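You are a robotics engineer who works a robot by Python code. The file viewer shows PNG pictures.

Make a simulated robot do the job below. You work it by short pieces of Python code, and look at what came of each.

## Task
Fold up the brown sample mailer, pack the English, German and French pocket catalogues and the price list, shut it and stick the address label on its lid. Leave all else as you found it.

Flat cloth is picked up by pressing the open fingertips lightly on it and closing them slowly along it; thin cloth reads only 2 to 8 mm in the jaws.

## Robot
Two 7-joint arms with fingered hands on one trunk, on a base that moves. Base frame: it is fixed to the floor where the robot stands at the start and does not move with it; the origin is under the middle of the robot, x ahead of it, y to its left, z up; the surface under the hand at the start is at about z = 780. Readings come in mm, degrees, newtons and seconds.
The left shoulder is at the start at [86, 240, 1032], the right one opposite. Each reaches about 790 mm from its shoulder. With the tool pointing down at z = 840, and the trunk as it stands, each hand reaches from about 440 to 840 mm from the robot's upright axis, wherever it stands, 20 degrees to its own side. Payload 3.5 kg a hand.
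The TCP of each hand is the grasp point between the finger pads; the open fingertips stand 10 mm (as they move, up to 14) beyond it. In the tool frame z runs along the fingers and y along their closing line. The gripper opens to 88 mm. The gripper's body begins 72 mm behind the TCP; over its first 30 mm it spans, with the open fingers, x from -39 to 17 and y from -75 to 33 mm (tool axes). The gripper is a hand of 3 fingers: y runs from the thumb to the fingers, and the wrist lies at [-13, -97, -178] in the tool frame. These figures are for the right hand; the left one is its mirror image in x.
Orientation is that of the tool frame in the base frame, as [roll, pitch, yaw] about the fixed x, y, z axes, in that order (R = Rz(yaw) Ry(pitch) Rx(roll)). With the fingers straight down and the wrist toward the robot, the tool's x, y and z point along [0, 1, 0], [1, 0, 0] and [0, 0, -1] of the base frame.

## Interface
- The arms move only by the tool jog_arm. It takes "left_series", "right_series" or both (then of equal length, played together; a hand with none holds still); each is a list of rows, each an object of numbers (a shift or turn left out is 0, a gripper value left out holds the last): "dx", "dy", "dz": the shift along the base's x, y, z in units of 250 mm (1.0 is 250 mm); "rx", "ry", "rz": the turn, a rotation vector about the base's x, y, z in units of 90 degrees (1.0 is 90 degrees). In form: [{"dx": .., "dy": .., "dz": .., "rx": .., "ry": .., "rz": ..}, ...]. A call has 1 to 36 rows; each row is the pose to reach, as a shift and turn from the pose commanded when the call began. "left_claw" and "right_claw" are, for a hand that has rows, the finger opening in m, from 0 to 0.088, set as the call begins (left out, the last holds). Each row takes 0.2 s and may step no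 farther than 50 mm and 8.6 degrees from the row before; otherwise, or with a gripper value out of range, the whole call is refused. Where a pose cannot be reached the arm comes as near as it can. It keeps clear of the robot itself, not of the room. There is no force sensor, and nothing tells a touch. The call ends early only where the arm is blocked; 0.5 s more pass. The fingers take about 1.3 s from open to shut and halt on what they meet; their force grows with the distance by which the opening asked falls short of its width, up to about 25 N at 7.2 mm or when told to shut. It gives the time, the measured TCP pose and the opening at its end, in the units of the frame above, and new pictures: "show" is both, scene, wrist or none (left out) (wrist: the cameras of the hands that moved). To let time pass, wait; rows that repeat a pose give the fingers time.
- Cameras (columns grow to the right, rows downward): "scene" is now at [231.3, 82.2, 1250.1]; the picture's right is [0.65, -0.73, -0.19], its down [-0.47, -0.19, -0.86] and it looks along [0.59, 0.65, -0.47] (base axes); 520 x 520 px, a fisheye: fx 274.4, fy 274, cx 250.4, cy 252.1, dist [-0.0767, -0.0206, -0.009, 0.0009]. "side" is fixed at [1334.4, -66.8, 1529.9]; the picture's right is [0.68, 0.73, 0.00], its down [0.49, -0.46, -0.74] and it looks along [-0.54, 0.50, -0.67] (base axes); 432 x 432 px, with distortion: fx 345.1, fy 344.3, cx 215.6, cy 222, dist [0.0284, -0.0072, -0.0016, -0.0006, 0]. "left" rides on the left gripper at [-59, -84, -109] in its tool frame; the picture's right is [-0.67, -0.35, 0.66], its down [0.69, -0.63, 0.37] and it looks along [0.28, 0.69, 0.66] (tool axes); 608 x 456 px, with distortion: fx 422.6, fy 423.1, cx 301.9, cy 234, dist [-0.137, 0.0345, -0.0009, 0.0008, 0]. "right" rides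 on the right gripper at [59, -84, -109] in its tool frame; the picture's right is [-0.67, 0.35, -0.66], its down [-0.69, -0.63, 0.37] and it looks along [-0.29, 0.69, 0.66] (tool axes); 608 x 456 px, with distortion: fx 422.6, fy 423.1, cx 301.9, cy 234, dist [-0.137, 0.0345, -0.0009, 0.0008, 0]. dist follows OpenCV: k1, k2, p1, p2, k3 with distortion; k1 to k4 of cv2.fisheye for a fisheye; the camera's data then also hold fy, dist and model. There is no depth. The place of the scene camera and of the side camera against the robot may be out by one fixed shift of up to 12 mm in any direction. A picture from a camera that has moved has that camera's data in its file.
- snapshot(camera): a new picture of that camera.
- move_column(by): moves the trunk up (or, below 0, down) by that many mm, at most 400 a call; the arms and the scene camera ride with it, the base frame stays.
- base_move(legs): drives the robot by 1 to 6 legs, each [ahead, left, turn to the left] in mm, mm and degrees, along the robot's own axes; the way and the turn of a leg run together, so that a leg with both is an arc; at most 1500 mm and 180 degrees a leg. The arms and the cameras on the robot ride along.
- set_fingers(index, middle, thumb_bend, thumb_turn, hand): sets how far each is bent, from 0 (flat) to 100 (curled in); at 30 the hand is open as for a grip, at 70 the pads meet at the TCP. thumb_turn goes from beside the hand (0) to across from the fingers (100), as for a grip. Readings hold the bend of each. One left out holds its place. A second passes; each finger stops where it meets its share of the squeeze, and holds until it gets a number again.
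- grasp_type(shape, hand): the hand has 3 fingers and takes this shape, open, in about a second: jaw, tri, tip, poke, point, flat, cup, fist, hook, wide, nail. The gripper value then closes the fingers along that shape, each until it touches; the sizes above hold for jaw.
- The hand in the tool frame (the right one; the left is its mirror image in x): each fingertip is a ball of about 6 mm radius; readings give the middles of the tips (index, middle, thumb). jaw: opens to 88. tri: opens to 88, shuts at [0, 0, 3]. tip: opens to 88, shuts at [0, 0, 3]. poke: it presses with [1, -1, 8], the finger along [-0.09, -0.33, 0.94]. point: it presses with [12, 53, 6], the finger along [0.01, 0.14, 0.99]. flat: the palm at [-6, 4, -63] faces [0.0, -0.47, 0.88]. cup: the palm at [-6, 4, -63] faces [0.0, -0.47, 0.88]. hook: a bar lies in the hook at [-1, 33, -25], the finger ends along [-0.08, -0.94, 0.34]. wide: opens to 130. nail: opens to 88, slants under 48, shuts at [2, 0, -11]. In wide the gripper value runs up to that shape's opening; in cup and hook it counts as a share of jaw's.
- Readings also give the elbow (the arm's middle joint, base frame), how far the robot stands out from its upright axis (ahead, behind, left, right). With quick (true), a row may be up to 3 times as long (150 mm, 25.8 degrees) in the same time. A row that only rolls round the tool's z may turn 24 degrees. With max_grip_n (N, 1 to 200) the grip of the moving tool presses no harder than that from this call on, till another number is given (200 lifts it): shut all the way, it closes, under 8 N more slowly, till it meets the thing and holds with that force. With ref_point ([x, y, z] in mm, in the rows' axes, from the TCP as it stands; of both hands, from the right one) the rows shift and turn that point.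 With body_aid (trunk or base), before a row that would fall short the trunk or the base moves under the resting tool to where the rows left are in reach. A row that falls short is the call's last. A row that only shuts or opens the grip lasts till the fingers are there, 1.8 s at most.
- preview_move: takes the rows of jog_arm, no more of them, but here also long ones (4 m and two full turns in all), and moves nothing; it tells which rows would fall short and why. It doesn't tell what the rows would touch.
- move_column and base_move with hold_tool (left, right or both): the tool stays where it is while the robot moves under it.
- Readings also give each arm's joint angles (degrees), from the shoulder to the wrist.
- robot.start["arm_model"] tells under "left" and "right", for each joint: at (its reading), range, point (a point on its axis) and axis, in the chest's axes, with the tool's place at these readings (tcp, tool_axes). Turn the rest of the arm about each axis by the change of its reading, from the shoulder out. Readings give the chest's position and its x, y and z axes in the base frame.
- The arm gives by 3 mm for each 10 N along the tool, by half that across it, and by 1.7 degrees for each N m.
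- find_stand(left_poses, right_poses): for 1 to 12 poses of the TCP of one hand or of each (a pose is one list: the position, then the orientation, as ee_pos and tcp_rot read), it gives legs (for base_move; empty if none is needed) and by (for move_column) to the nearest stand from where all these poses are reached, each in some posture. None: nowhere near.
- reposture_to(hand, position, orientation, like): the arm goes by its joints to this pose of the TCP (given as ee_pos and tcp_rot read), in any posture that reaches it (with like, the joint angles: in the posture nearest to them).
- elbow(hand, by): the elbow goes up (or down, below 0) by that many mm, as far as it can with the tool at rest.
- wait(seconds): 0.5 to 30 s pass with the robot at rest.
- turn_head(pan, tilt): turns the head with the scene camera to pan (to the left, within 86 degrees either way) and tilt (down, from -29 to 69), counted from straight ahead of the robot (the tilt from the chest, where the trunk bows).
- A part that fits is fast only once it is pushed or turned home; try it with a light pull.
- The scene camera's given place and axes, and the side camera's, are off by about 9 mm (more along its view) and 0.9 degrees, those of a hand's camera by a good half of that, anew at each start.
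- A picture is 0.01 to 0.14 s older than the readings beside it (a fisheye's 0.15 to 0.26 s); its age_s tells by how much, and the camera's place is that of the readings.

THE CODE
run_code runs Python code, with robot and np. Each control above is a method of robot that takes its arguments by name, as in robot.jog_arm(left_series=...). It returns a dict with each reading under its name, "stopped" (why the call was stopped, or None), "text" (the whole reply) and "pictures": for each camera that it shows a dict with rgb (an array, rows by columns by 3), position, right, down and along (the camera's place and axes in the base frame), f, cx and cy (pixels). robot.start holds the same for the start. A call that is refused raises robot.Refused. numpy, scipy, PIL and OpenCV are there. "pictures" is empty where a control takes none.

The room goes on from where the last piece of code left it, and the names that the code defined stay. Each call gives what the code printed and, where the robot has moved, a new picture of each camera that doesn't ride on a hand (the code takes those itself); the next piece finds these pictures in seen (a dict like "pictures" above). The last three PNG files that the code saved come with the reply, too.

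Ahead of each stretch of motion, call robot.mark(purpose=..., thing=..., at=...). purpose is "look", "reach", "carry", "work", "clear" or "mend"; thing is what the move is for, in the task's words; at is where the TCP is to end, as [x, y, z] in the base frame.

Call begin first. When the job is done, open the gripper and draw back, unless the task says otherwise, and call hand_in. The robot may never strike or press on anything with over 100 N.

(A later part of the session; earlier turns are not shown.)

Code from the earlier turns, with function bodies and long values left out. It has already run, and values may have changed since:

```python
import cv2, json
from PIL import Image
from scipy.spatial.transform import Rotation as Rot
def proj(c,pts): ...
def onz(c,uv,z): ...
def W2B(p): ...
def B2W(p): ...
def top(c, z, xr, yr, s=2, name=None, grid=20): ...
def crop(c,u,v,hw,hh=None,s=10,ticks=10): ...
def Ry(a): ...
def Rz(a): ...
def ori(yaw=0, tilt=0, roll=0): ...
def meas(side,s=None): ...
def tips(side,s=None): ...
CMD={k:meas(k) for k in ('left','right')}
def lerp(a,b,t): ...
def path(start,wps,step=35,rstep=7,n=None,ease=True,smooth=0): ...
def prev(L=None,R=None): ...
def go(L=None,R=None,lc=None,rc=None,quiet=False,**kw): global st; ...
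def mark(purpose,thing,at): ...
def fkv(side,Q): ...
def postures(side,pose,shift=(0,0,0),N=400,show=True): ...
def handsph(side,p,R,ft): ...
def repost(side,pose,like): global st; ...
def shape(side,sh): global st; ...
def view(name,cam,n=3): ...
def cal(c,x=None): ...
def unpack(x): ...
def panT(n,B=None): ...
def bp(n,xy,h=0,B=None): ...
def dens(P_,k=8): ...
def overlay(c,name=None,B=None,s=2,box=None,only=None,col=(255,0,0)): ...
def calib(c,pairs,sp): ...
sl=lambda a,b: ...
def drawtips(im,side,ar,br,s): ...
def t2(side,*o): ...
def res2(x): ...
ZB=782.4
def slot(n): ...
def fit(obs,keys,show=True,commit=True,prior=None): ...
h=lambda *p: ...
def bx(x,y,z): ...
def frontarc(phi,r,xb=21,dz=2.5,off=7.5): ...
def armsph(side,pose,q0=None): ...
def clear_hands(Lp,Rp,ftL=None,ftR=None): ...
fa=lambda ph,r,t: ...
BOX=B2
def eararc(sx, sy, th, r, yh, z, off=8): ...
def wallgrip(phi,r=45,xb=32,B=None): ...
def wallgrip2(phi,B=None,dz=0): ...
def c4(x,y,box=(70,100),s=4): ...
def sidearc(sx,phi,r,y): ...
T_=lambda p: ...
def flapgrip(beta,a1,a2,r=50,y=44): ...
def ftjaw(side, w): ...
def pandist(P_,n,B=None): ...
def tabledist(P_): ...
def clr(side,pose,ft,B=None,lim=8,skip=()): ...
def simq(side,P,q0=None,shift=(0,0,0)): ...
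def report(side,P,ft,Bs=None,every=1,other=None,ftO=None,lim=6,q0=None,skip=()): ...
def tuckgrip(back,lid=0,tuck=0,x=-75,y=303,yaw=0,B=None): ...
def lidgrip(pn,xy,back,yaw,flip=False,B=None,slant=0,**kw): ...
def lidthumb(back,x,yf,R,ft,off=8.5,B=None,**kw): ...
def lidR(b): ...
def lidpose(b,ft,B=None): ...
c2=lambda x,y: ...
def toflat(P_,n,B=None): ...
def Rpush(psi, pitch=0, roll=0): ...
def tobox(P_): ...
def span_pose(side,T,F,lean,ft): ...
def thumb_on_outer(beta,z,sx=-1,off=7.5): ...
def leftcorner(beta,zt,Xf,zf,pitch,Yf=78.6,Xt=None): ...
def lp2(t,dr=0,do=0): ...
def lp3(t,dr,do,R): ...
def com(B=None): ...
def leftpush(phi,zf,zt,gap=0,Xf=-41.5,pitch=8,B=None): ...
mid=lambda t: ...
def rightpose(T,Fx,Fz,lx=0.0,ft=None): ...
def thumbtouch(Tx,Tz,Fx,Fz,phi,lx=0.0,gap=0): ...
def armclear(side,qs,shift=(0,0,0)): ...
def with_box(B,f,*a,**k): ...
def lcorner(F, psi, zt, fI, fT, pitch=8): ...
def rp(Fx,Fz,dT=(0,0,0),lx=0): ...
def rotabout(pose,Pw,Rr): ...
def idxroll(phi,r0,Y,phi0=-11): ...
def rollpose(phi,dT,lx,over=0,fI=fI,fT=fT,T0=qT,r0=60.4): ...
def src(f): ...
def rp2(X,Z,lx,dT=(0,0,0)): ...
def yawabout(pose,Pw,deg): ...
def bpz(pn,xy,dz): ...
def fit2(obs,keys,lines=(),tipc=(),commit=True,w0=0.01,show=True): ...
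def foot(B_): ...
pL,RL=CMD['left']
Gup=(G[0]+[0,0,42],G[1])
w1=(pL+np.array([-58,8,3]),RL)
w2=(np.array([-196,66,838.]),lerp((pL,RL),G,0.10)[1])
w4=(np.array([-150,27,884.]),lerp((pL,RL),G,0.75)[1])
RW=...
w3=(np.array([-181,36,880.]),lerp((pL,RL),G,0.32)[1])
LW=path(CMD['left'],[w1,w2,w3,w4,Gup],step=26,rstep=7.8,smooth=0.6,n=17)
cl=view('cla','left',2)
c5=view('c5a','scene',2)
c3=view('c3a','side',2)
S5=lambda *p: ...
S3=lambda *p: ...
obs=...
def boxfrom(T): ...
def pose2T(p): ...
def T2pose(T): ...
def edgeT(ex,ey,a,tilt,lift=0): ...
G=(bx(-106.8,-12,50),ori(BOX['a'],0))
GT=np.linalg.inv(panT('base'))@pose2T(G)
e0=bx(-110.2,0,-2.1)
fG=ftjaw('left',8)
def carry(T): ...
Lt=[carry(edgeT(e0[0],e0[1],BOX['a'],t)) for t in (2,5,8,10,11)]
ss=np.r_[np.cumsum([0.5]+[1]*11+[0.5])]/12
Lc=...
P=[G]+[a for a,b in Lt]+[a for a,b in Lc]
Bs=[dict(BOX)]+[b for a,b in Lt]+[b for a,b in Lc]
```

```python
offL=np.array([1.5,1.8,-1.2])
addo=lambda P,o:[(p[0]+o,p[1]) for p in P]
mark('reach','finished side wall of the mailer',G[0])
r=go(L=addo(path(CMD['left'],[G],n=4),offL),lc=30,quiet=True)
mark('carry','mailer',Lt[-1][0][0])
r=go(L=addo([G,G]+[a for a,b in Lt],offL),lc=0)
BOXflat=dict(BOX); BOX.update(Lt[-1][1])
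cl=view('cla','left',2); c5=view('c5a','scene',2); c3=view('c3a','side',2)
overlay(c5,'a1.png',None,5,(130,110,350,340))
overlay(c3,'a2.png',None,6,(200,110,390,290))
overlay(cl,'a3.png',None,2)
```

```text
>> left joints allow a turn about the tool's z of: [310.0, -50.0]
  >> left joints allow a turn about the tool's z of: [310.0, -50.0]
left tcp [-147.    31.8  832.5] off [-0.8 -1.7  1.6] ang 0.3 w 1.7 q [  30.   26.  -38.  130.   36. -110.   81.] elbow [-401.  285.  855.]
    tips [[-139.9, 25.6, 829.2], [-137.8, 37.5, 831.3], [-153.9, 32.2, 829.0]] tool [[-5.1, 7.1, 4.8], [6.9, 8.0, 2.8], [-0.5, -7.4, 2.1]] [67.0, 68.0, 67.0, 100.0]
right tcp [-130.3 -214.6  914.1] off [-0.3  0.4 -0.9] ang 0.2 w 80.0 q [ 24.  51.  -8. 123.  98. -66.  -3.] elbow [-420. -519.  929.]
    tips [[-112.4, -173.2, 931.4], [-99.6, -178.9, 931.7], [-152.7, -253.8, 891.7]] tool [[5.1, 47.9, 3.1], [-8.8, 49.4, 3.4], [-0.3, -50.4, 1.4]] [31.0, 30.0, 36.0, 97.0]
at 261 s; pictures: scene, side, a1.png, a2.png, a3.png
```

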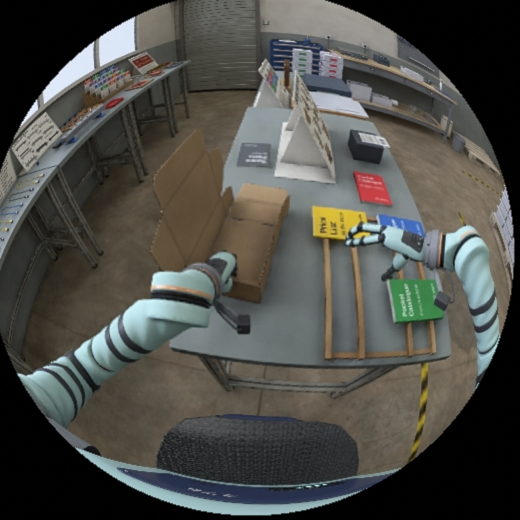

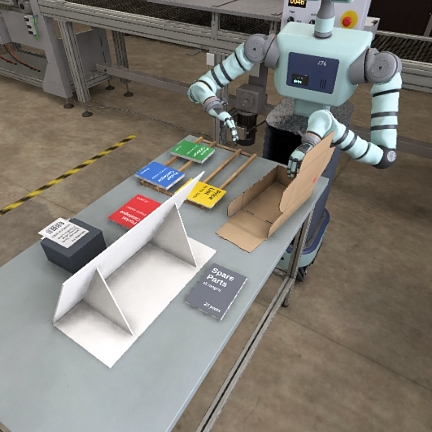

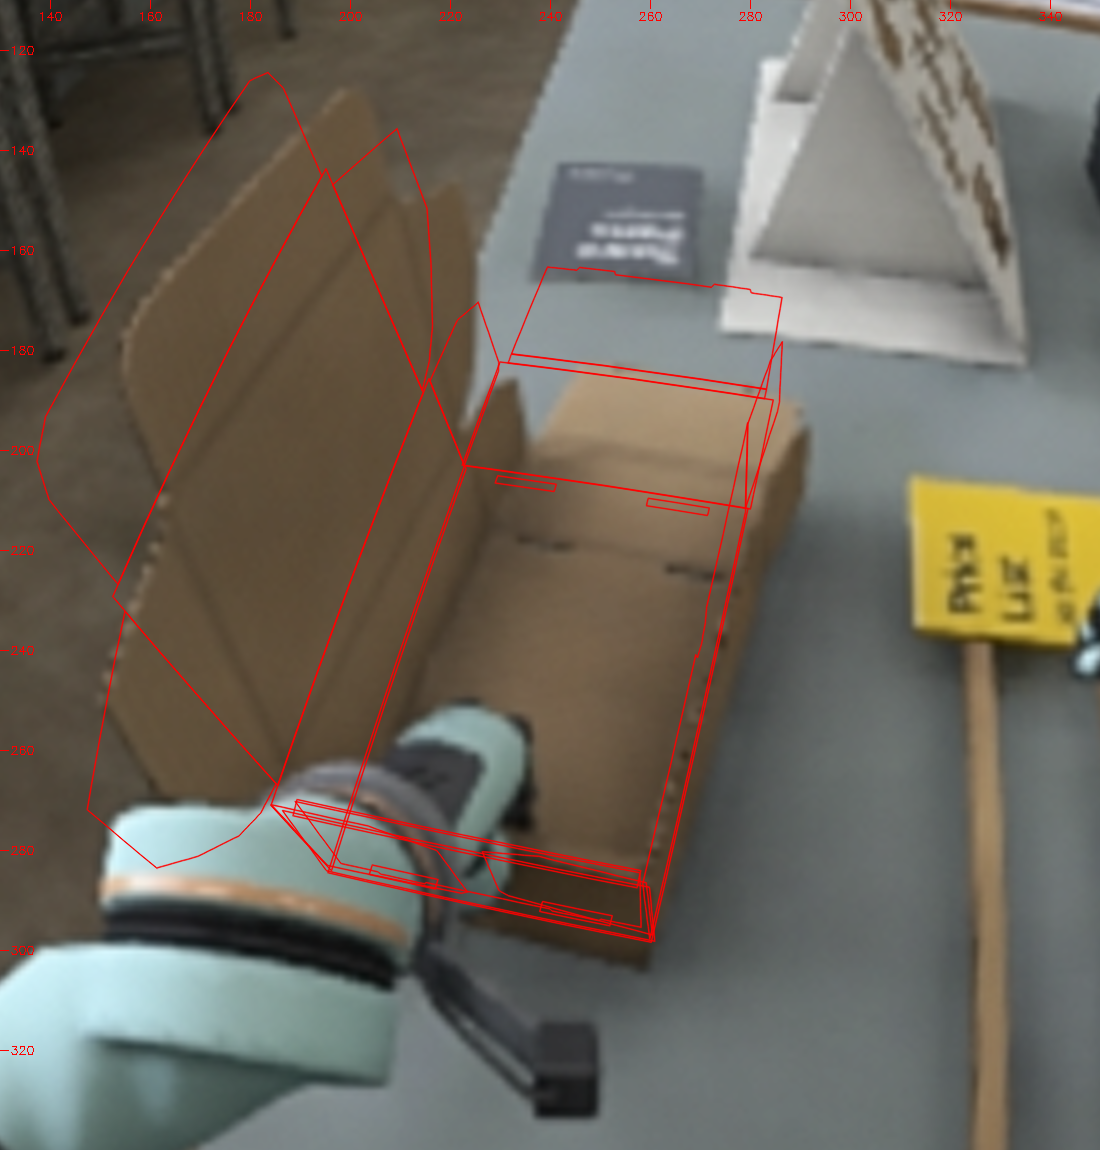

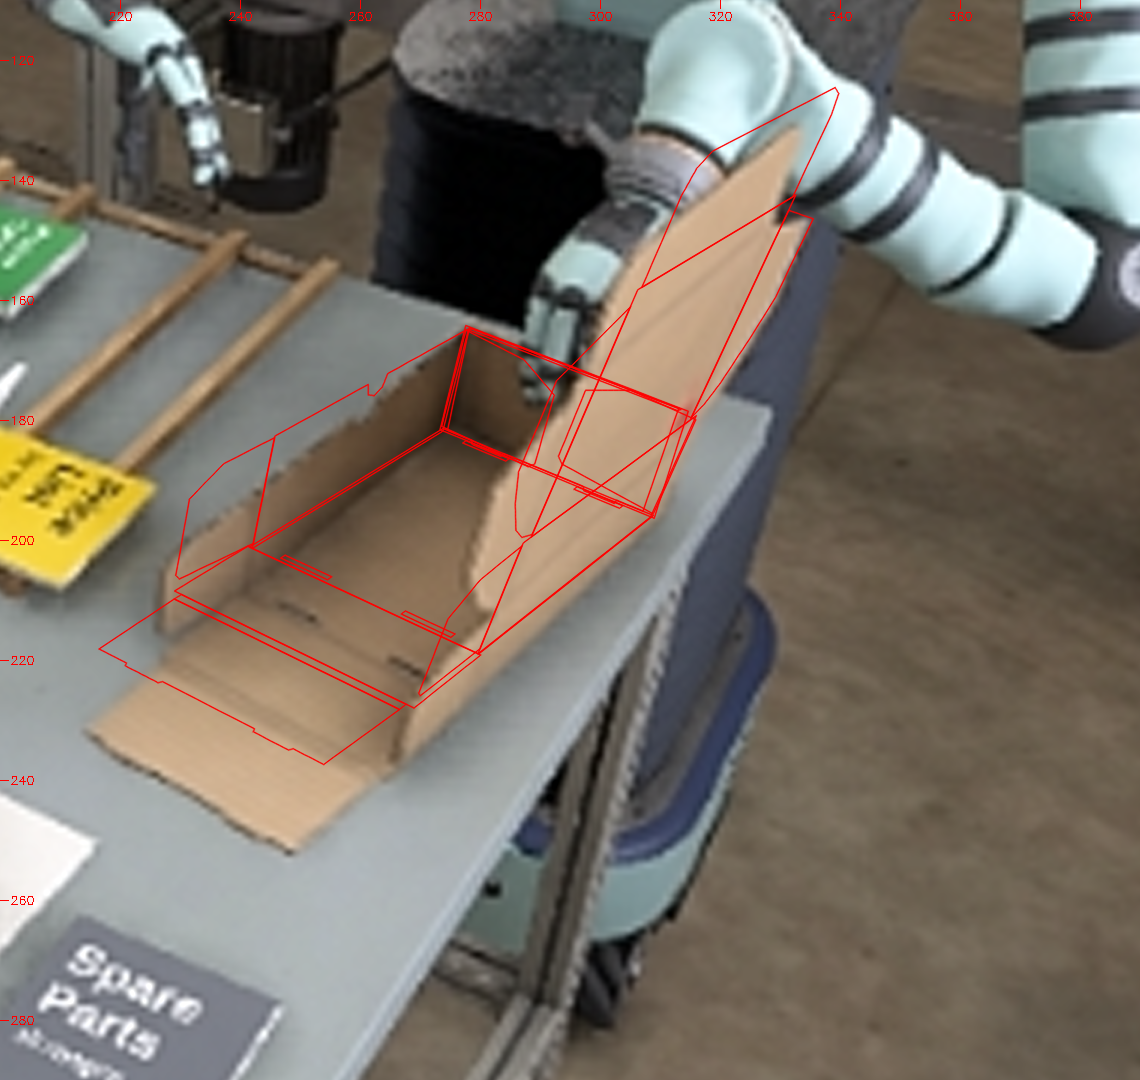

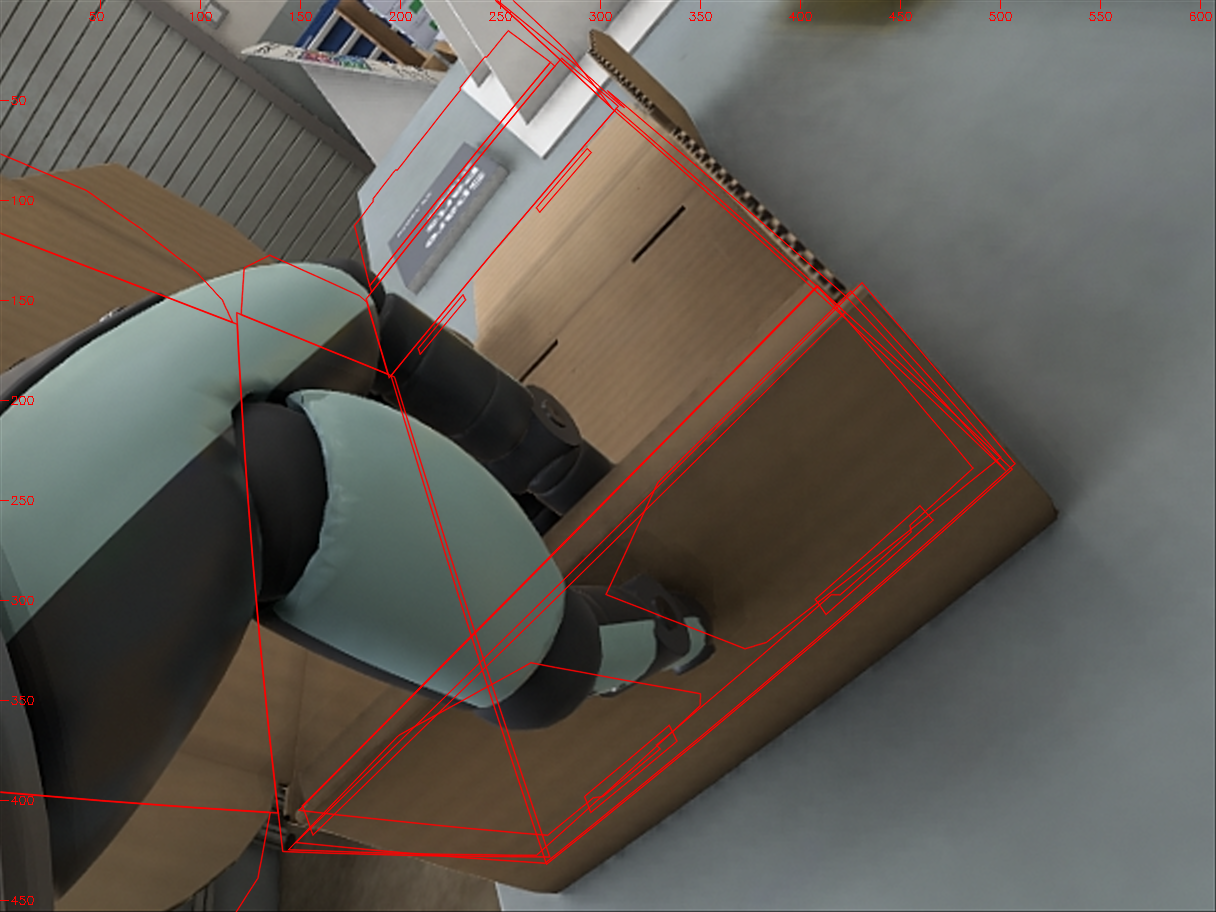

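```python
BOX.clear(); BOX.update(BOXflat)
obs=[(cl,('outN',(-109.7,-72.5),-2),h(1058,514)),(cl,('outN',(-179.7,-72.5),-1),h(861,287)),(cl,('base',(104.3,-53),0),h(684,207)),(cl,('base',(104.3,-23),0),h(633,261)),(cl,('base',(104.3,23),0),h(556,341)),
(cl,('outN',(-109.7,72.5),-2),h(556,892)),
(c5,('inF',(254.2,66),0),S5(577,368)),(c5,('inF',(254.2,-66),0),S5(798,401)),(c5,('outN',(-109.7,-72.5),-2),S5(648,968)),(c5,('tuck',(-95,280.8),0),S5(163,499)),
(c3,('inF',(254.2,-66),0),S3(88,733)),(c3,('inF',(254.2,66),0),S3(293,853)),(c3,('dN',(-160,252),0),S3(810,221)),(c3,('tuck',(-90,339),0),S3(799,128))]
fit2(obs,['x','y','a','back','lid','pitch','dz'],commit=False)
fit2(obs,['x','y','a','back','lid'])
print(tobox(tips('left')).round(1))
cr=view('cra','right',2)
top(cal(c5),797,(-320,160),(-520,200),1.6,'a1.png',40)
Image.fromarray(crop(cr,304,228,304,228,2,ticks=50)).save('a2.png')
```

```text
{'x': -40.0, 'y': 24.3, 'a': -10.6, 'back': 80.6, 'lid': 3.2, 'pitch': -0.1, 'dz': -1.6} resid [[0.7, -1.4], [-0.6, 0.5], [0.0, -0.1], [-0.5, 0.4], [0.4, 0.5], [-0.6, 0.4], [0.2, -0.5], [0.2, 0.7], [-0.6, 0.8], [-0.2, 1.8], [-1.3, -0.1], [-1.5, -0.0], [-1.0, 0.6], [0.1, 0.3]] []
{'x': -41.5, 'y': 24.3, 'a': -10.7, 'back': 80.3, 'lid': 3.9} resid [[1.6, -1.0], [-1.6, -1.3], [-0.1, -1.0], [-0.8, -0.4], [-0.1, -0.1], [-2.8, 2.1], [0.3, -0.5], [0.4, 0.8], [-0.7, 1.1], [-0.5, 1.5], [-1.2, -0.8], [-1.4, -0.7], [-0.7, -0.0], [0.1, -0.4]] []
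[[ -96.9  -16.9   46.8]
 [ -97.    -4.8   48.9]
 [-111.9  -13.    46.6]]
at 263 s; pictures: a1.png, a2.png
```

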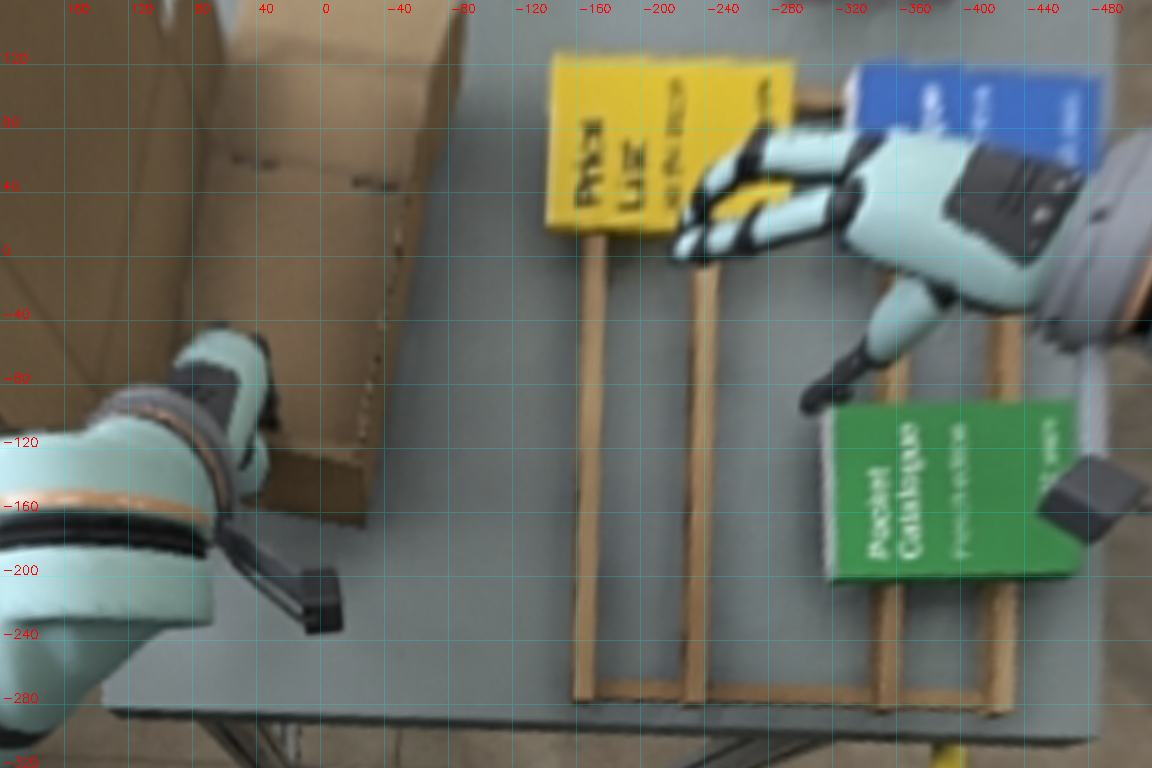

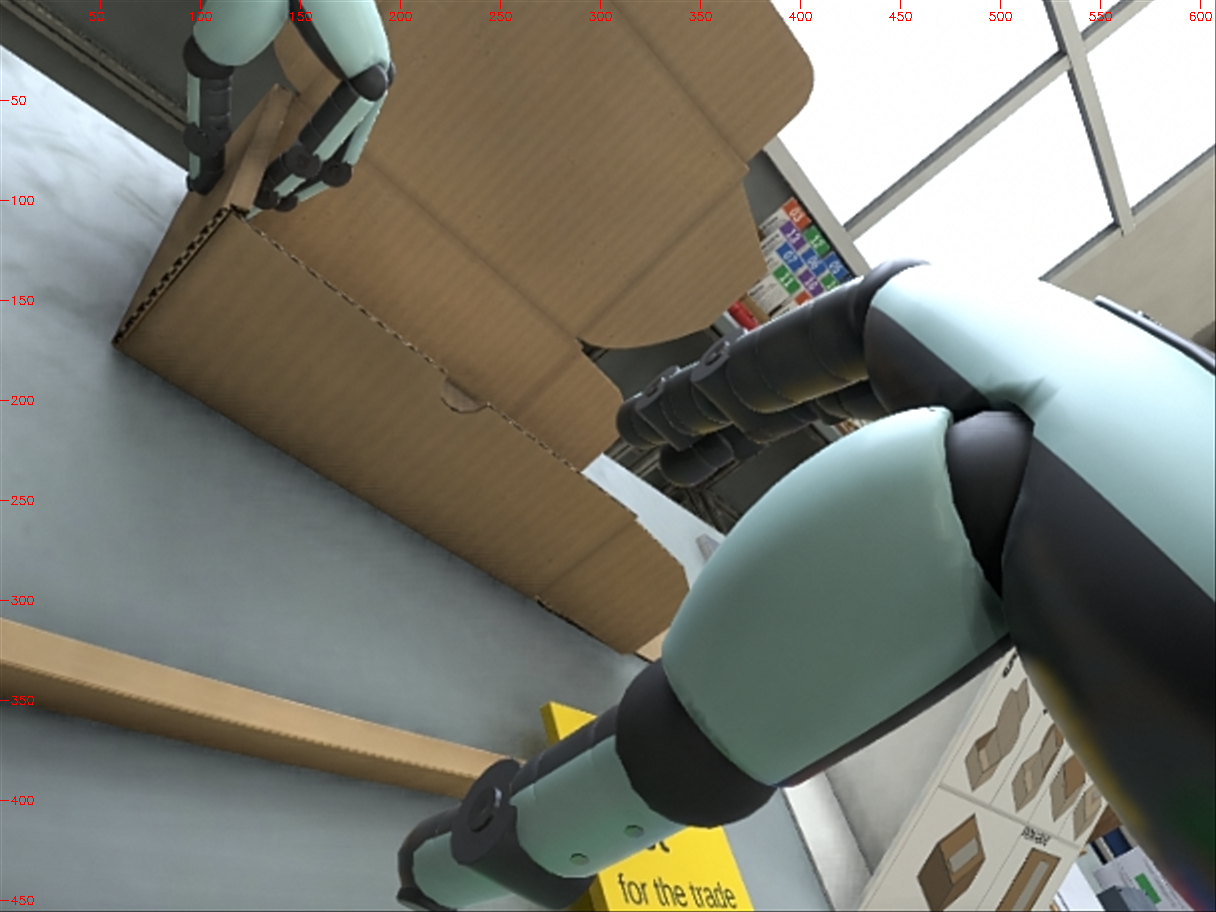

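```python
from scipy.interpolate import PchipInterpolator as PCH
GT=np.linalg.inv(panT('base'))@pose2T(CMD['left'])
e0=bx(-110.2,0,-2.1); th0=-BOX['a']; print(e0,th0)
ths=[th0,30,45,60,75,90]; EX=[e0[0],-160,-163,-146,-112,-72]; EY=[e0[1],105,160,199,214,215]
ss=np.r_[np.cumsum([0.4,0.8]+[1]*10+[0.8,0.4])]; ss/=ss[-1]
Lc=[]
for s_ in ss:
    th=th0+(90-th0)*s_; Lc.append(carry(edgeT(float(PCH(ths,EX)(th)),float(PCH(ths,EY)(th)),-th,0)))
P=[a for a,b in Lc]; Bs=[b for a,b in Lc]
report('left',P,fG,Bs,lim=10,skip=('outN','inN','efN','ebN','spN'))
for b in Bs: print(round(b['a']),bp('inF',np.array([[254,-66],[256.7,-48],[254,66]]),-2,b)[:,:2].round().tolist(),bp('base',(10,29),0,b)[:2].round())
prev(L=P)
```

```text
[-149.8   44.7  780.3] 10.679022666385988
0 [-149.   41.  831.] [] hands 194.0 [  30.   30.  -37.  130.   38. -106.   78.] err 0
1 [-153.   56.  831.] [] hands 209.0 [ 29.  36. -36. 132.  41. -98.  73.] err 0
2 [-157.   76.  831.] [] hands 229.0 [ 27.  44. -33. 133.  46. -88.  64.] err 0
3 [-161.   97.  831.] [] hands 251.0 [ 26.  51. -31. 133.  51. -76.  55.] err 0
4 [-164.  122.  831.] [] hands 273.0 [ 24.  59. -29. 131.  57. -64.  43.] err 0
5 [-166.  145.  831.] [] hands 295.0 [ 22.  67. -28. 129.  66. -53.  28.] err 0
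6 [-164.  165.  831.] [] hands 313.0 [ 23.  73. -29. 124.  79. -44.  11.] err 0
7 [-157.  183.  831.] [] hands 329.0 [ 26.  76. -31. 119.  97. -42. -10.] err 0
8 [-147.  194.  831.] [] hands 338.0 [ 28.  75. -31. 113. 111. -47. -25.] err 0
9 [-133.  202.  831.] [] hands 345.0 [ 32.  72. -31. 105. 122. -56. -35.] err 0
10 [-118.  206.  831.] [] hands 348.0 [ 36.  69. -32.  98. 129. -65. -42.] err 0
11 [-103.  208.  831.] [] hands 350.0 [ 41.  65. -34.  90. 135. -74. -47.] err 0
12 [-89. 209. 831.] [] hands 352.0 [ 46.  62. -36.  83. 139. -82. -50.] err 0
13 [-82. 209. 831.] [] hands 353.0 [ 48.  60. -37.  79. 141. -86. -51.] err 0
-13 [[188.0, -96.0], [195.0, -79.0], [218.0, 33.0]] [-28.  53.]
-18 [[170.0, -110.0], [178.0, -94.0], [212.0, 15.0]] [-32.  57.]
-25 [[145.0, -125.0], [155.0, -110.0], [200.0, -5.0]] [-37.  64.]
-31 [[117.0, -136.0], [129.0, -122.0], [186.0, -23.0]] [-42.  72.]
-38 [[86.0, -141.0], [100.0, -128.0], [167.0, -36.0]] [-49.  83.]
-44 [[53.0, -144.0], [68.0, -132.0], [145.0, -49.0]] [-56.  94.]
-50 [[22.0, -146.0], [37.0, -137.0], [123.0, -62.0]] [-61. 102.]
-57 [[-7.0, -148.0], [10.0, -140.0], [104.0, -75.0]] [-61. 108.]
-63 [[-35.0, -151.0], [-17.0, -146.0], [83.0, -92.0]] [-60. 109.]
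-70 [[-60.0, -153.0], [-42.0, -149.0], [63.0, -107.0]] [-57. 109.]
-76 [[-85.0, -155.0], [-67.0, -153.0], [43.0, -123.0]] [-52. 105.]
-82 [[-110.0, -155.0], [-92.0, -155.0], [21.0, -137.0]] [-48.  99.]
-87 [[-129.0, -152.0], [-111.0, -154.0], [3.0, -146.0]] [-45.  96.]
-90 [[-138.0, -149.0], [-120.0, -152.0], [-6.0, -149.0]] [-43.  95.]
every row is in reach
left fingertips at the last pose, as now bent (base frame): [[964.0, 827.0, 830.0], [968.0, 813.0, 831.0], [980.0, 828.0, 829.0]]
at 265 s; pictures: scene, side
```

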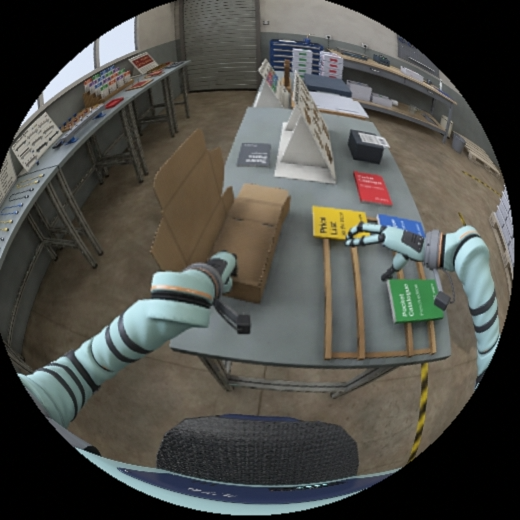

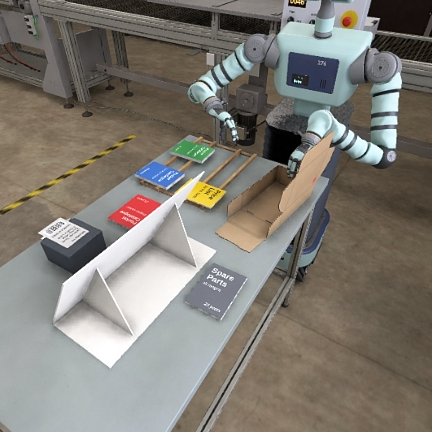

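```python
P=addo(P,np.array([0,0,1.0]))
mark('carry','mailer',P[-1][0])
r=go(L=P)
BOX.update(Bs[-1])
cl=view('cla','left',2); c5=view('c5a','scene',2); c3=view('c3a','side',2); cr=view('cra','right',2)
overlay(c5,'a1.png',None,5,(120,110,340,340))
overlay(c3,'a2.png',None,6,(200,110,390,290))
overlay(cr,'a3.png',None,2)
```

```text
>> left joints allow a turn about the tool's z of: [190.0, -150.0]
left tcp [-82.7 208.2 833.4] off [-0.3 -1.3  1.5] ang 0.1 w 1.8 q [ 47.  60. -34.  81. 139. -87. -49.] elbow [-359.  412. 1004.]
    tips [[-87.4, 201.3, 830.0], [-73.7, 201.1, 832.0], [-85.1, 216.4, 829.7]] tool [[-5.1, 5.9, 4.6], [8.6, 7.1, 2.8], [-2.1, -8.9, 2.0]] [68.0, 70.0, 67.0, 100.0]
right tcp [-130.2 -214.6  915.4] off [-0.2  0.4  0.4] ang 0.2 w 80.0 q [ 24.  51.  -8. 123.  98. -66.  -3.] elbow [-422. -518.  931.]
    tips [[-112.3, -173.3, 932.7], [-99.5, -178.9, 933.0], [-152.6, -253.9, 893.0]] tool [[5.1, 47.9, 3.1], [-8.8, 49.4, 3.4], [-0.3, -50.4, 1.4]] [31.0, 30.0, 36.0, 97.0]
at 270 s; pictures: scene, side, a1.png, a2.png, a3.png
```

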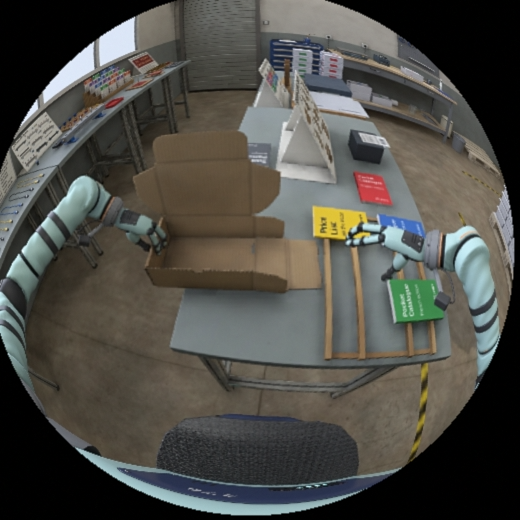

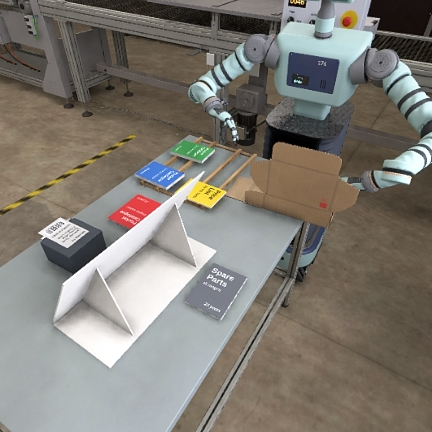

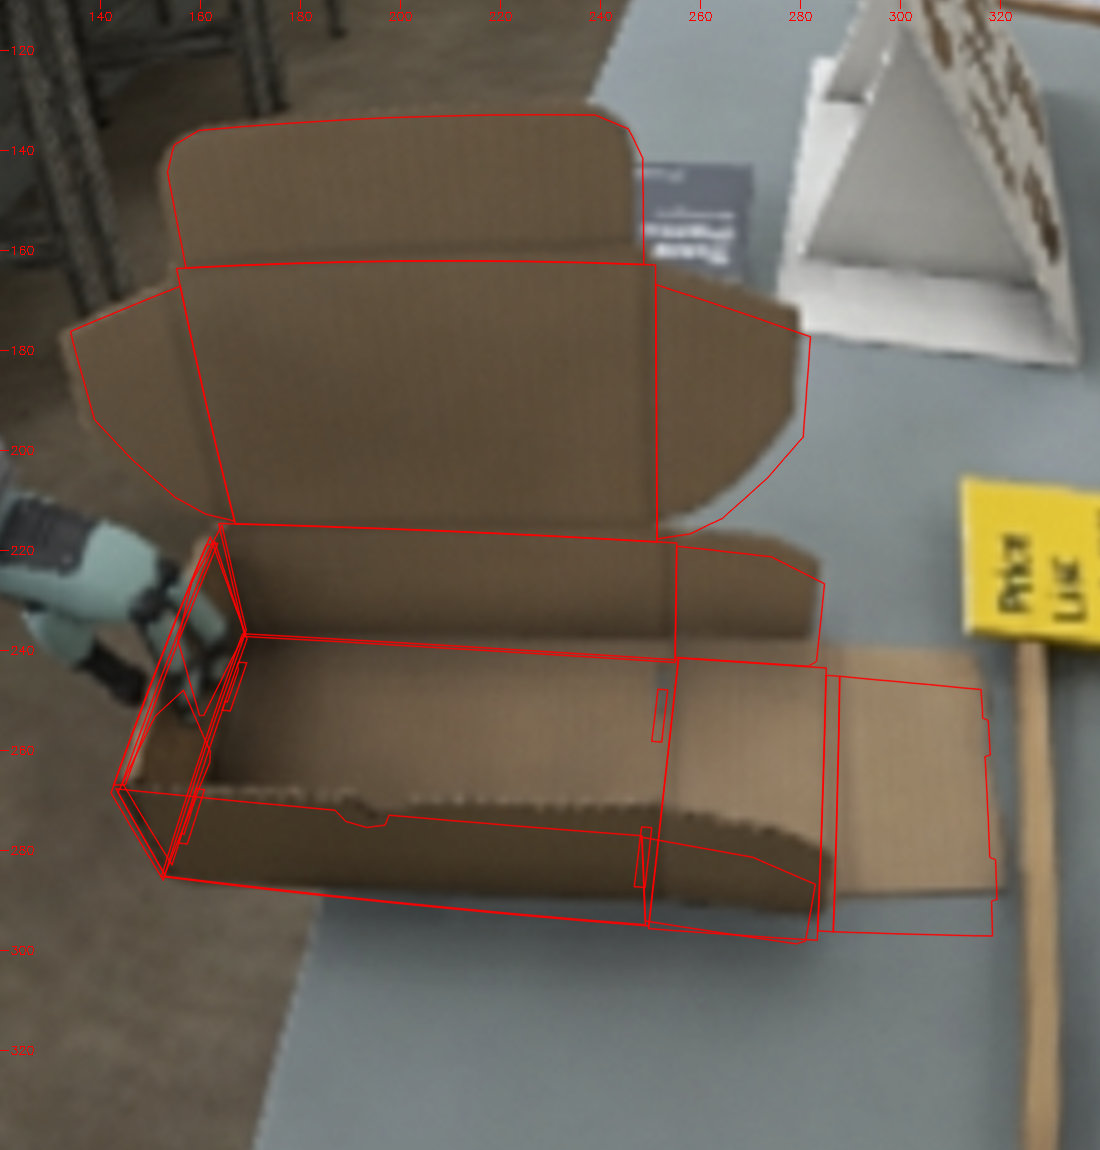

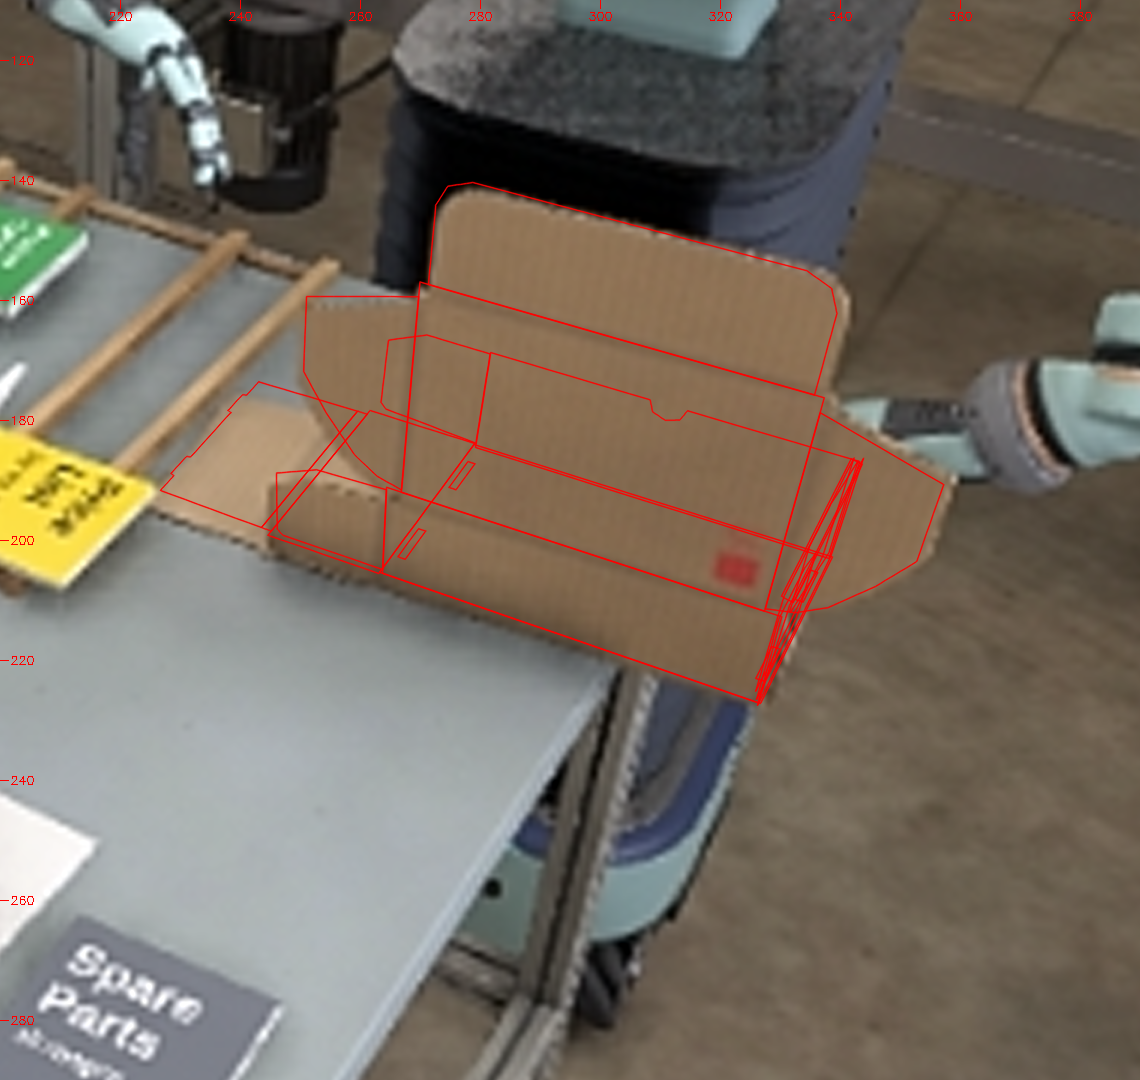

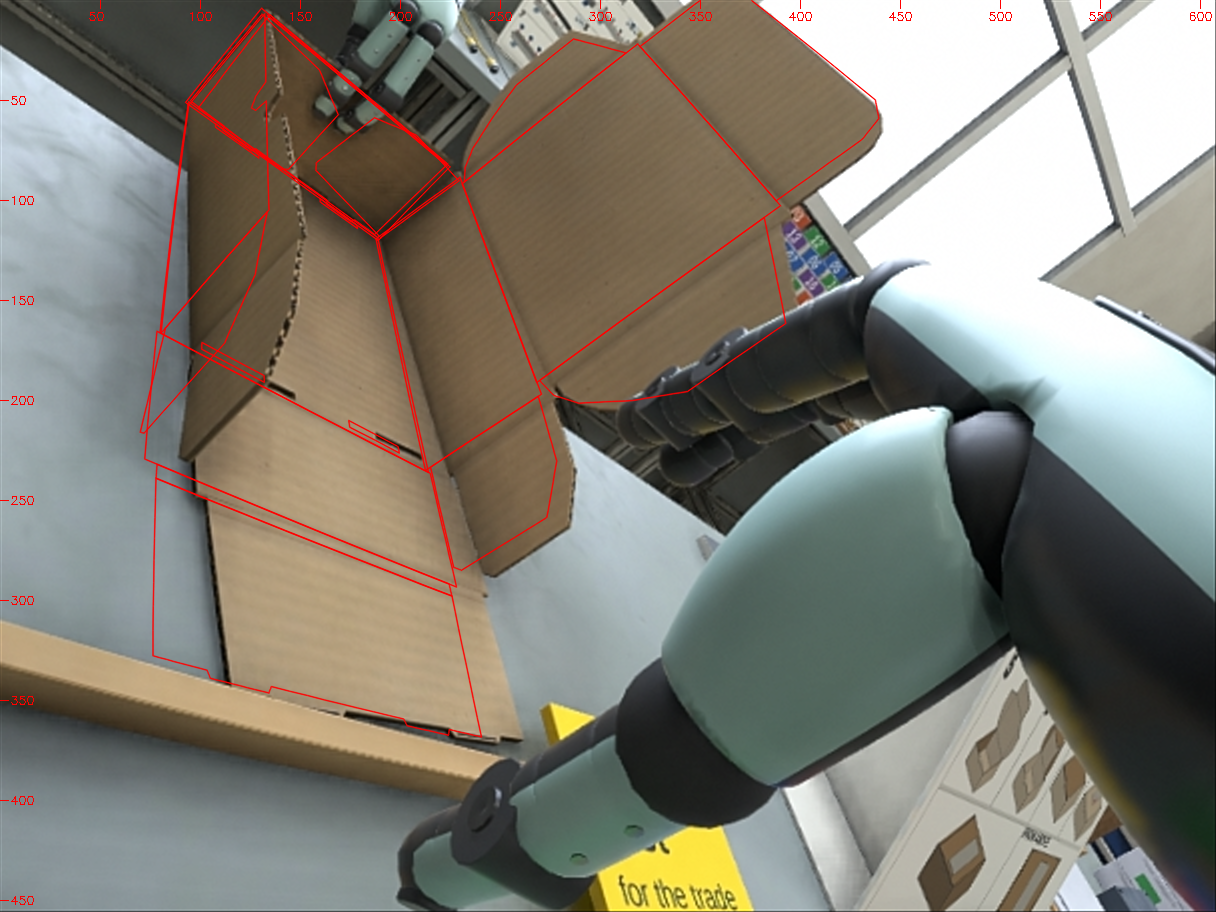

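```python
S5=lambda *p:(120+p[0]/5,110+p[1]/5)
obs=[(cr,('inF',(254.2,66),0),h(522,740)),(cr,('outF',(179.7,72.5),0),h(487,597)),(cr,('outF',(179.7,-72.5),0),h(196,492)),
(cr,('base',(104.3,-23),0),h(295,395)),(cr,('base',(104.3,23),0),h(376,435)),(cr,('base',(104.3,53),0),h(421,458)),
(cr,('efF',(171,-74.5),-1),h(186,460)),(cr,('efF',(174.7,-124),-1),h(270,375)),(cr,('ebF',(171,74.5),0),h(494,577)),(cr,('ebF',(174.7,124),0),h(571,527)),(cr,('back',(108.2,141.3),0),h(553,394)),
(cr,('front',(108.2,-140.5),-1),h(305,238)),(cr,('lid',(99.5,280.8),0),h(790,208)),(cr,('outN',(-109.7,-72.5),-1),h(188,103)),
(c5,('inF',(254.2,66),0),S5(975,655)),(c5,('inF',(254.2,-66),0),S5(1003,890)),(c5,('outN',(-109.7,-72.5),-2),S5(163,877)),(c5,('dF',(160,252),0),S5(798,310)),(c5,('dN',(-160,252),0),S5(62,333)),
(c3,('dN',(-160,252),0),S3(955,480)),(c3,('dF',(160,252),0),S3(303,308))]
fit2(obs,['x','y','a','back','lid','front','efF','ebF'])
overlay(cr,'a3.png',None,2)
print(tobox(tips('left')).round(1))
print(bp('inF',np.array([[254,-66],[256.7,-48],[254,66]]),-2).round(1).tolist())
```

```text
{'x': -62.6, 'y': 104.0, 'a': -86.7, 'back': 86.4, 'lid': -3.0, 'front': 90.9, 'efF': -6.9, 'ebF': -6.6} resid [[-0.6, -0.9], [-0.8, -2.3], [0.6, -0.6], [-0.5, 1.3], [-0.7, 0.7], [0.1, 0.2], [-1.2, 0.4], [0.4, 0.9], [-1.6, 0.1], [1.9, -0.6], [-0.9, 0.6], [-0.8, 0.4], [-1.8, 1.9], [0.8, 2.8], [-0.8, -1.0], [-0.6, -0.6], [1.6, -0.5], [0.2, 1.2], [-1.0, 1.1], [0.1, -0.2], [0.1, 0.1]] []
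[[ -98.5  -19.2   47.6]
 [ -97.5   -5.5   49.6]
 [-113.5  -16.    47.3]]
[[-113.9, -153.4, 780.4], [-95.8, -155.0, 780.4], [17.9, -145.8, 780.4]]
at 270 s; pictures: a3.png
```

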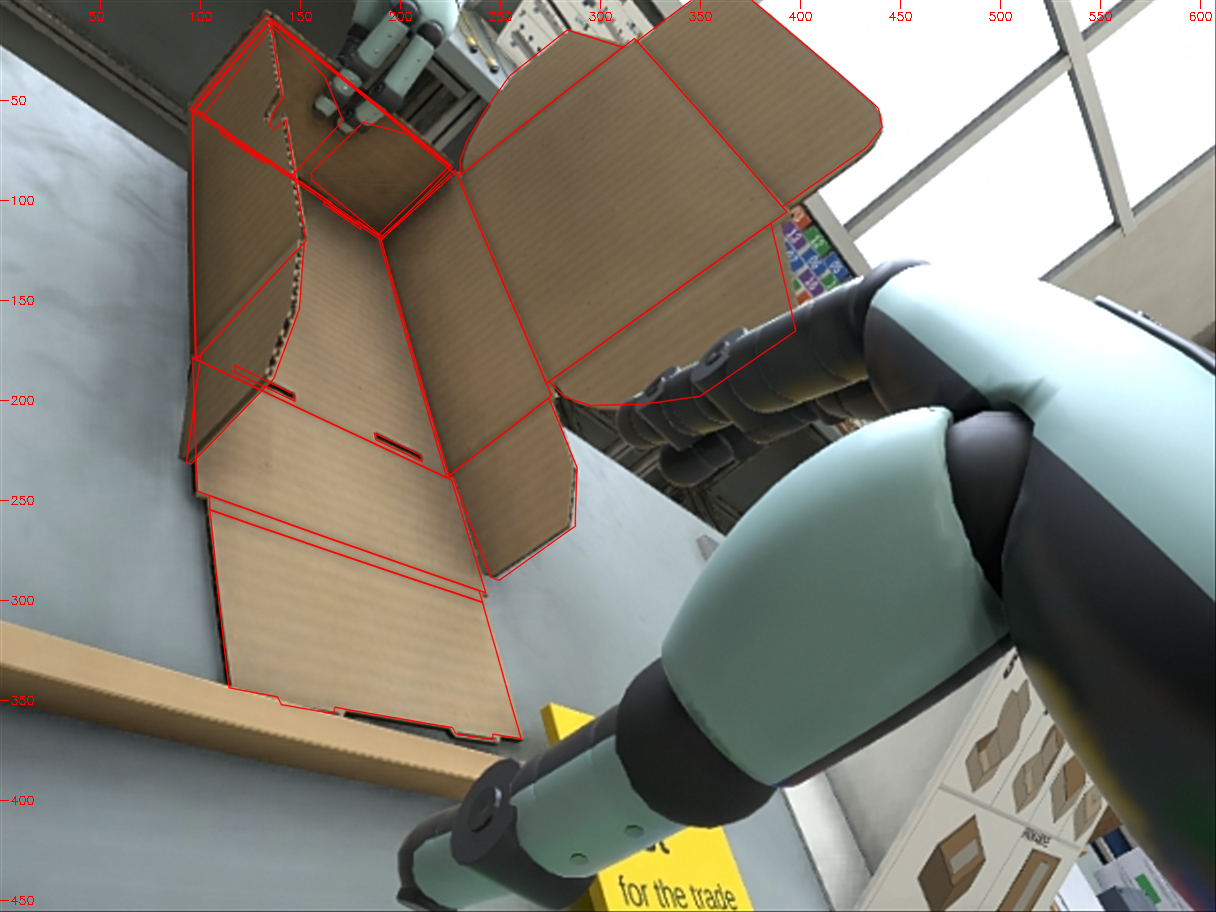

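```python
Image.fromarray(crop(cr,275,360,45,35,12,ticks=10)).save('a1.png')
print(B2W(onz(cal(cr),np.array(h(541,708)),801)).round(1),B2W(onz(cal(cr),np.array(h(551,702)),801)).round(1))
for uv in [(0,621),(340,716),(520,759)]: print('bar',B2W(onz(cal(cr),np.array(h(*uv)),797)).round(1))
```

```text
[  11.  -143.6  801. ] [  18.9 -139.3  801. ]
bar [-184.  -162.1  797. ]
bar [ -85.6 -164.6  797. ]
bar [  -5.1 -166.1  797. ]
at 270 s; pictures: a1.png
```

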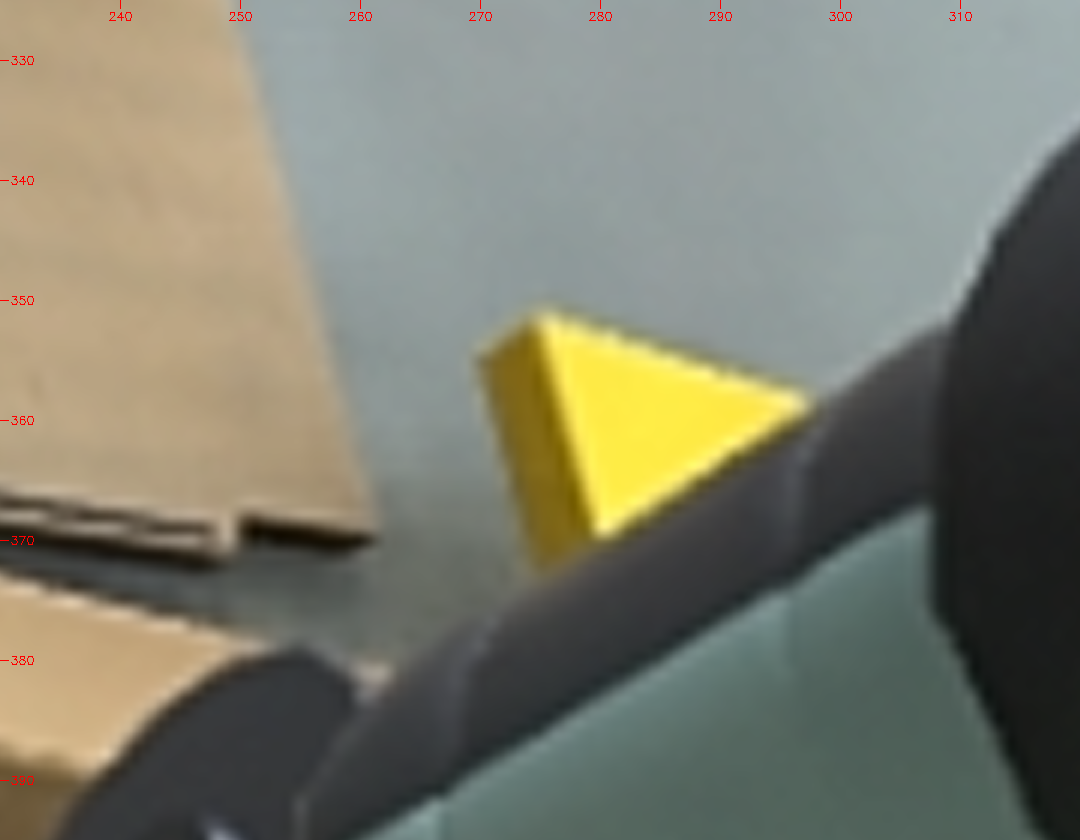

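```python
def drawsph(c,side,name,box,s=4,stt=None):
    stt=stt or c['st']; p,R=meas(side,stt); C,r_=handsph(side,p,R,stt[side+'_fingertips']); cc=cal(c)
    x0,y0,x1,y1=box; o=crop(c,(x0+x1)/2,(y0+y1)/2,(x1-x0)/2,(y1-y0)/2,s,ticks=20)
    for c_,rr in zip(C,r_):
        b=W2B(c_); uv=proj(cc,b); d=b-cc['position']; n=np.cross(d,[0,0,1.]); n/=np.linalg.norm(n)
        rp=np.linalg.norm(proj(cc,b+n*rr)-uv); q=(uv-[x0,y0])*s
        cv2.circle(o,tuple(q.astype(int)),int(rp*s),(255,0,0),1,cv2.LINE_AA)
    Image.fromarray(o).save(name)
drawsph(c5,'left','a1.png',(50,165,190,270),8)
drawsph(c5,'right','a2.png',(335,200,505,320),7)
```

```text
at 270 s; pictures: a1.png, a2.png
```

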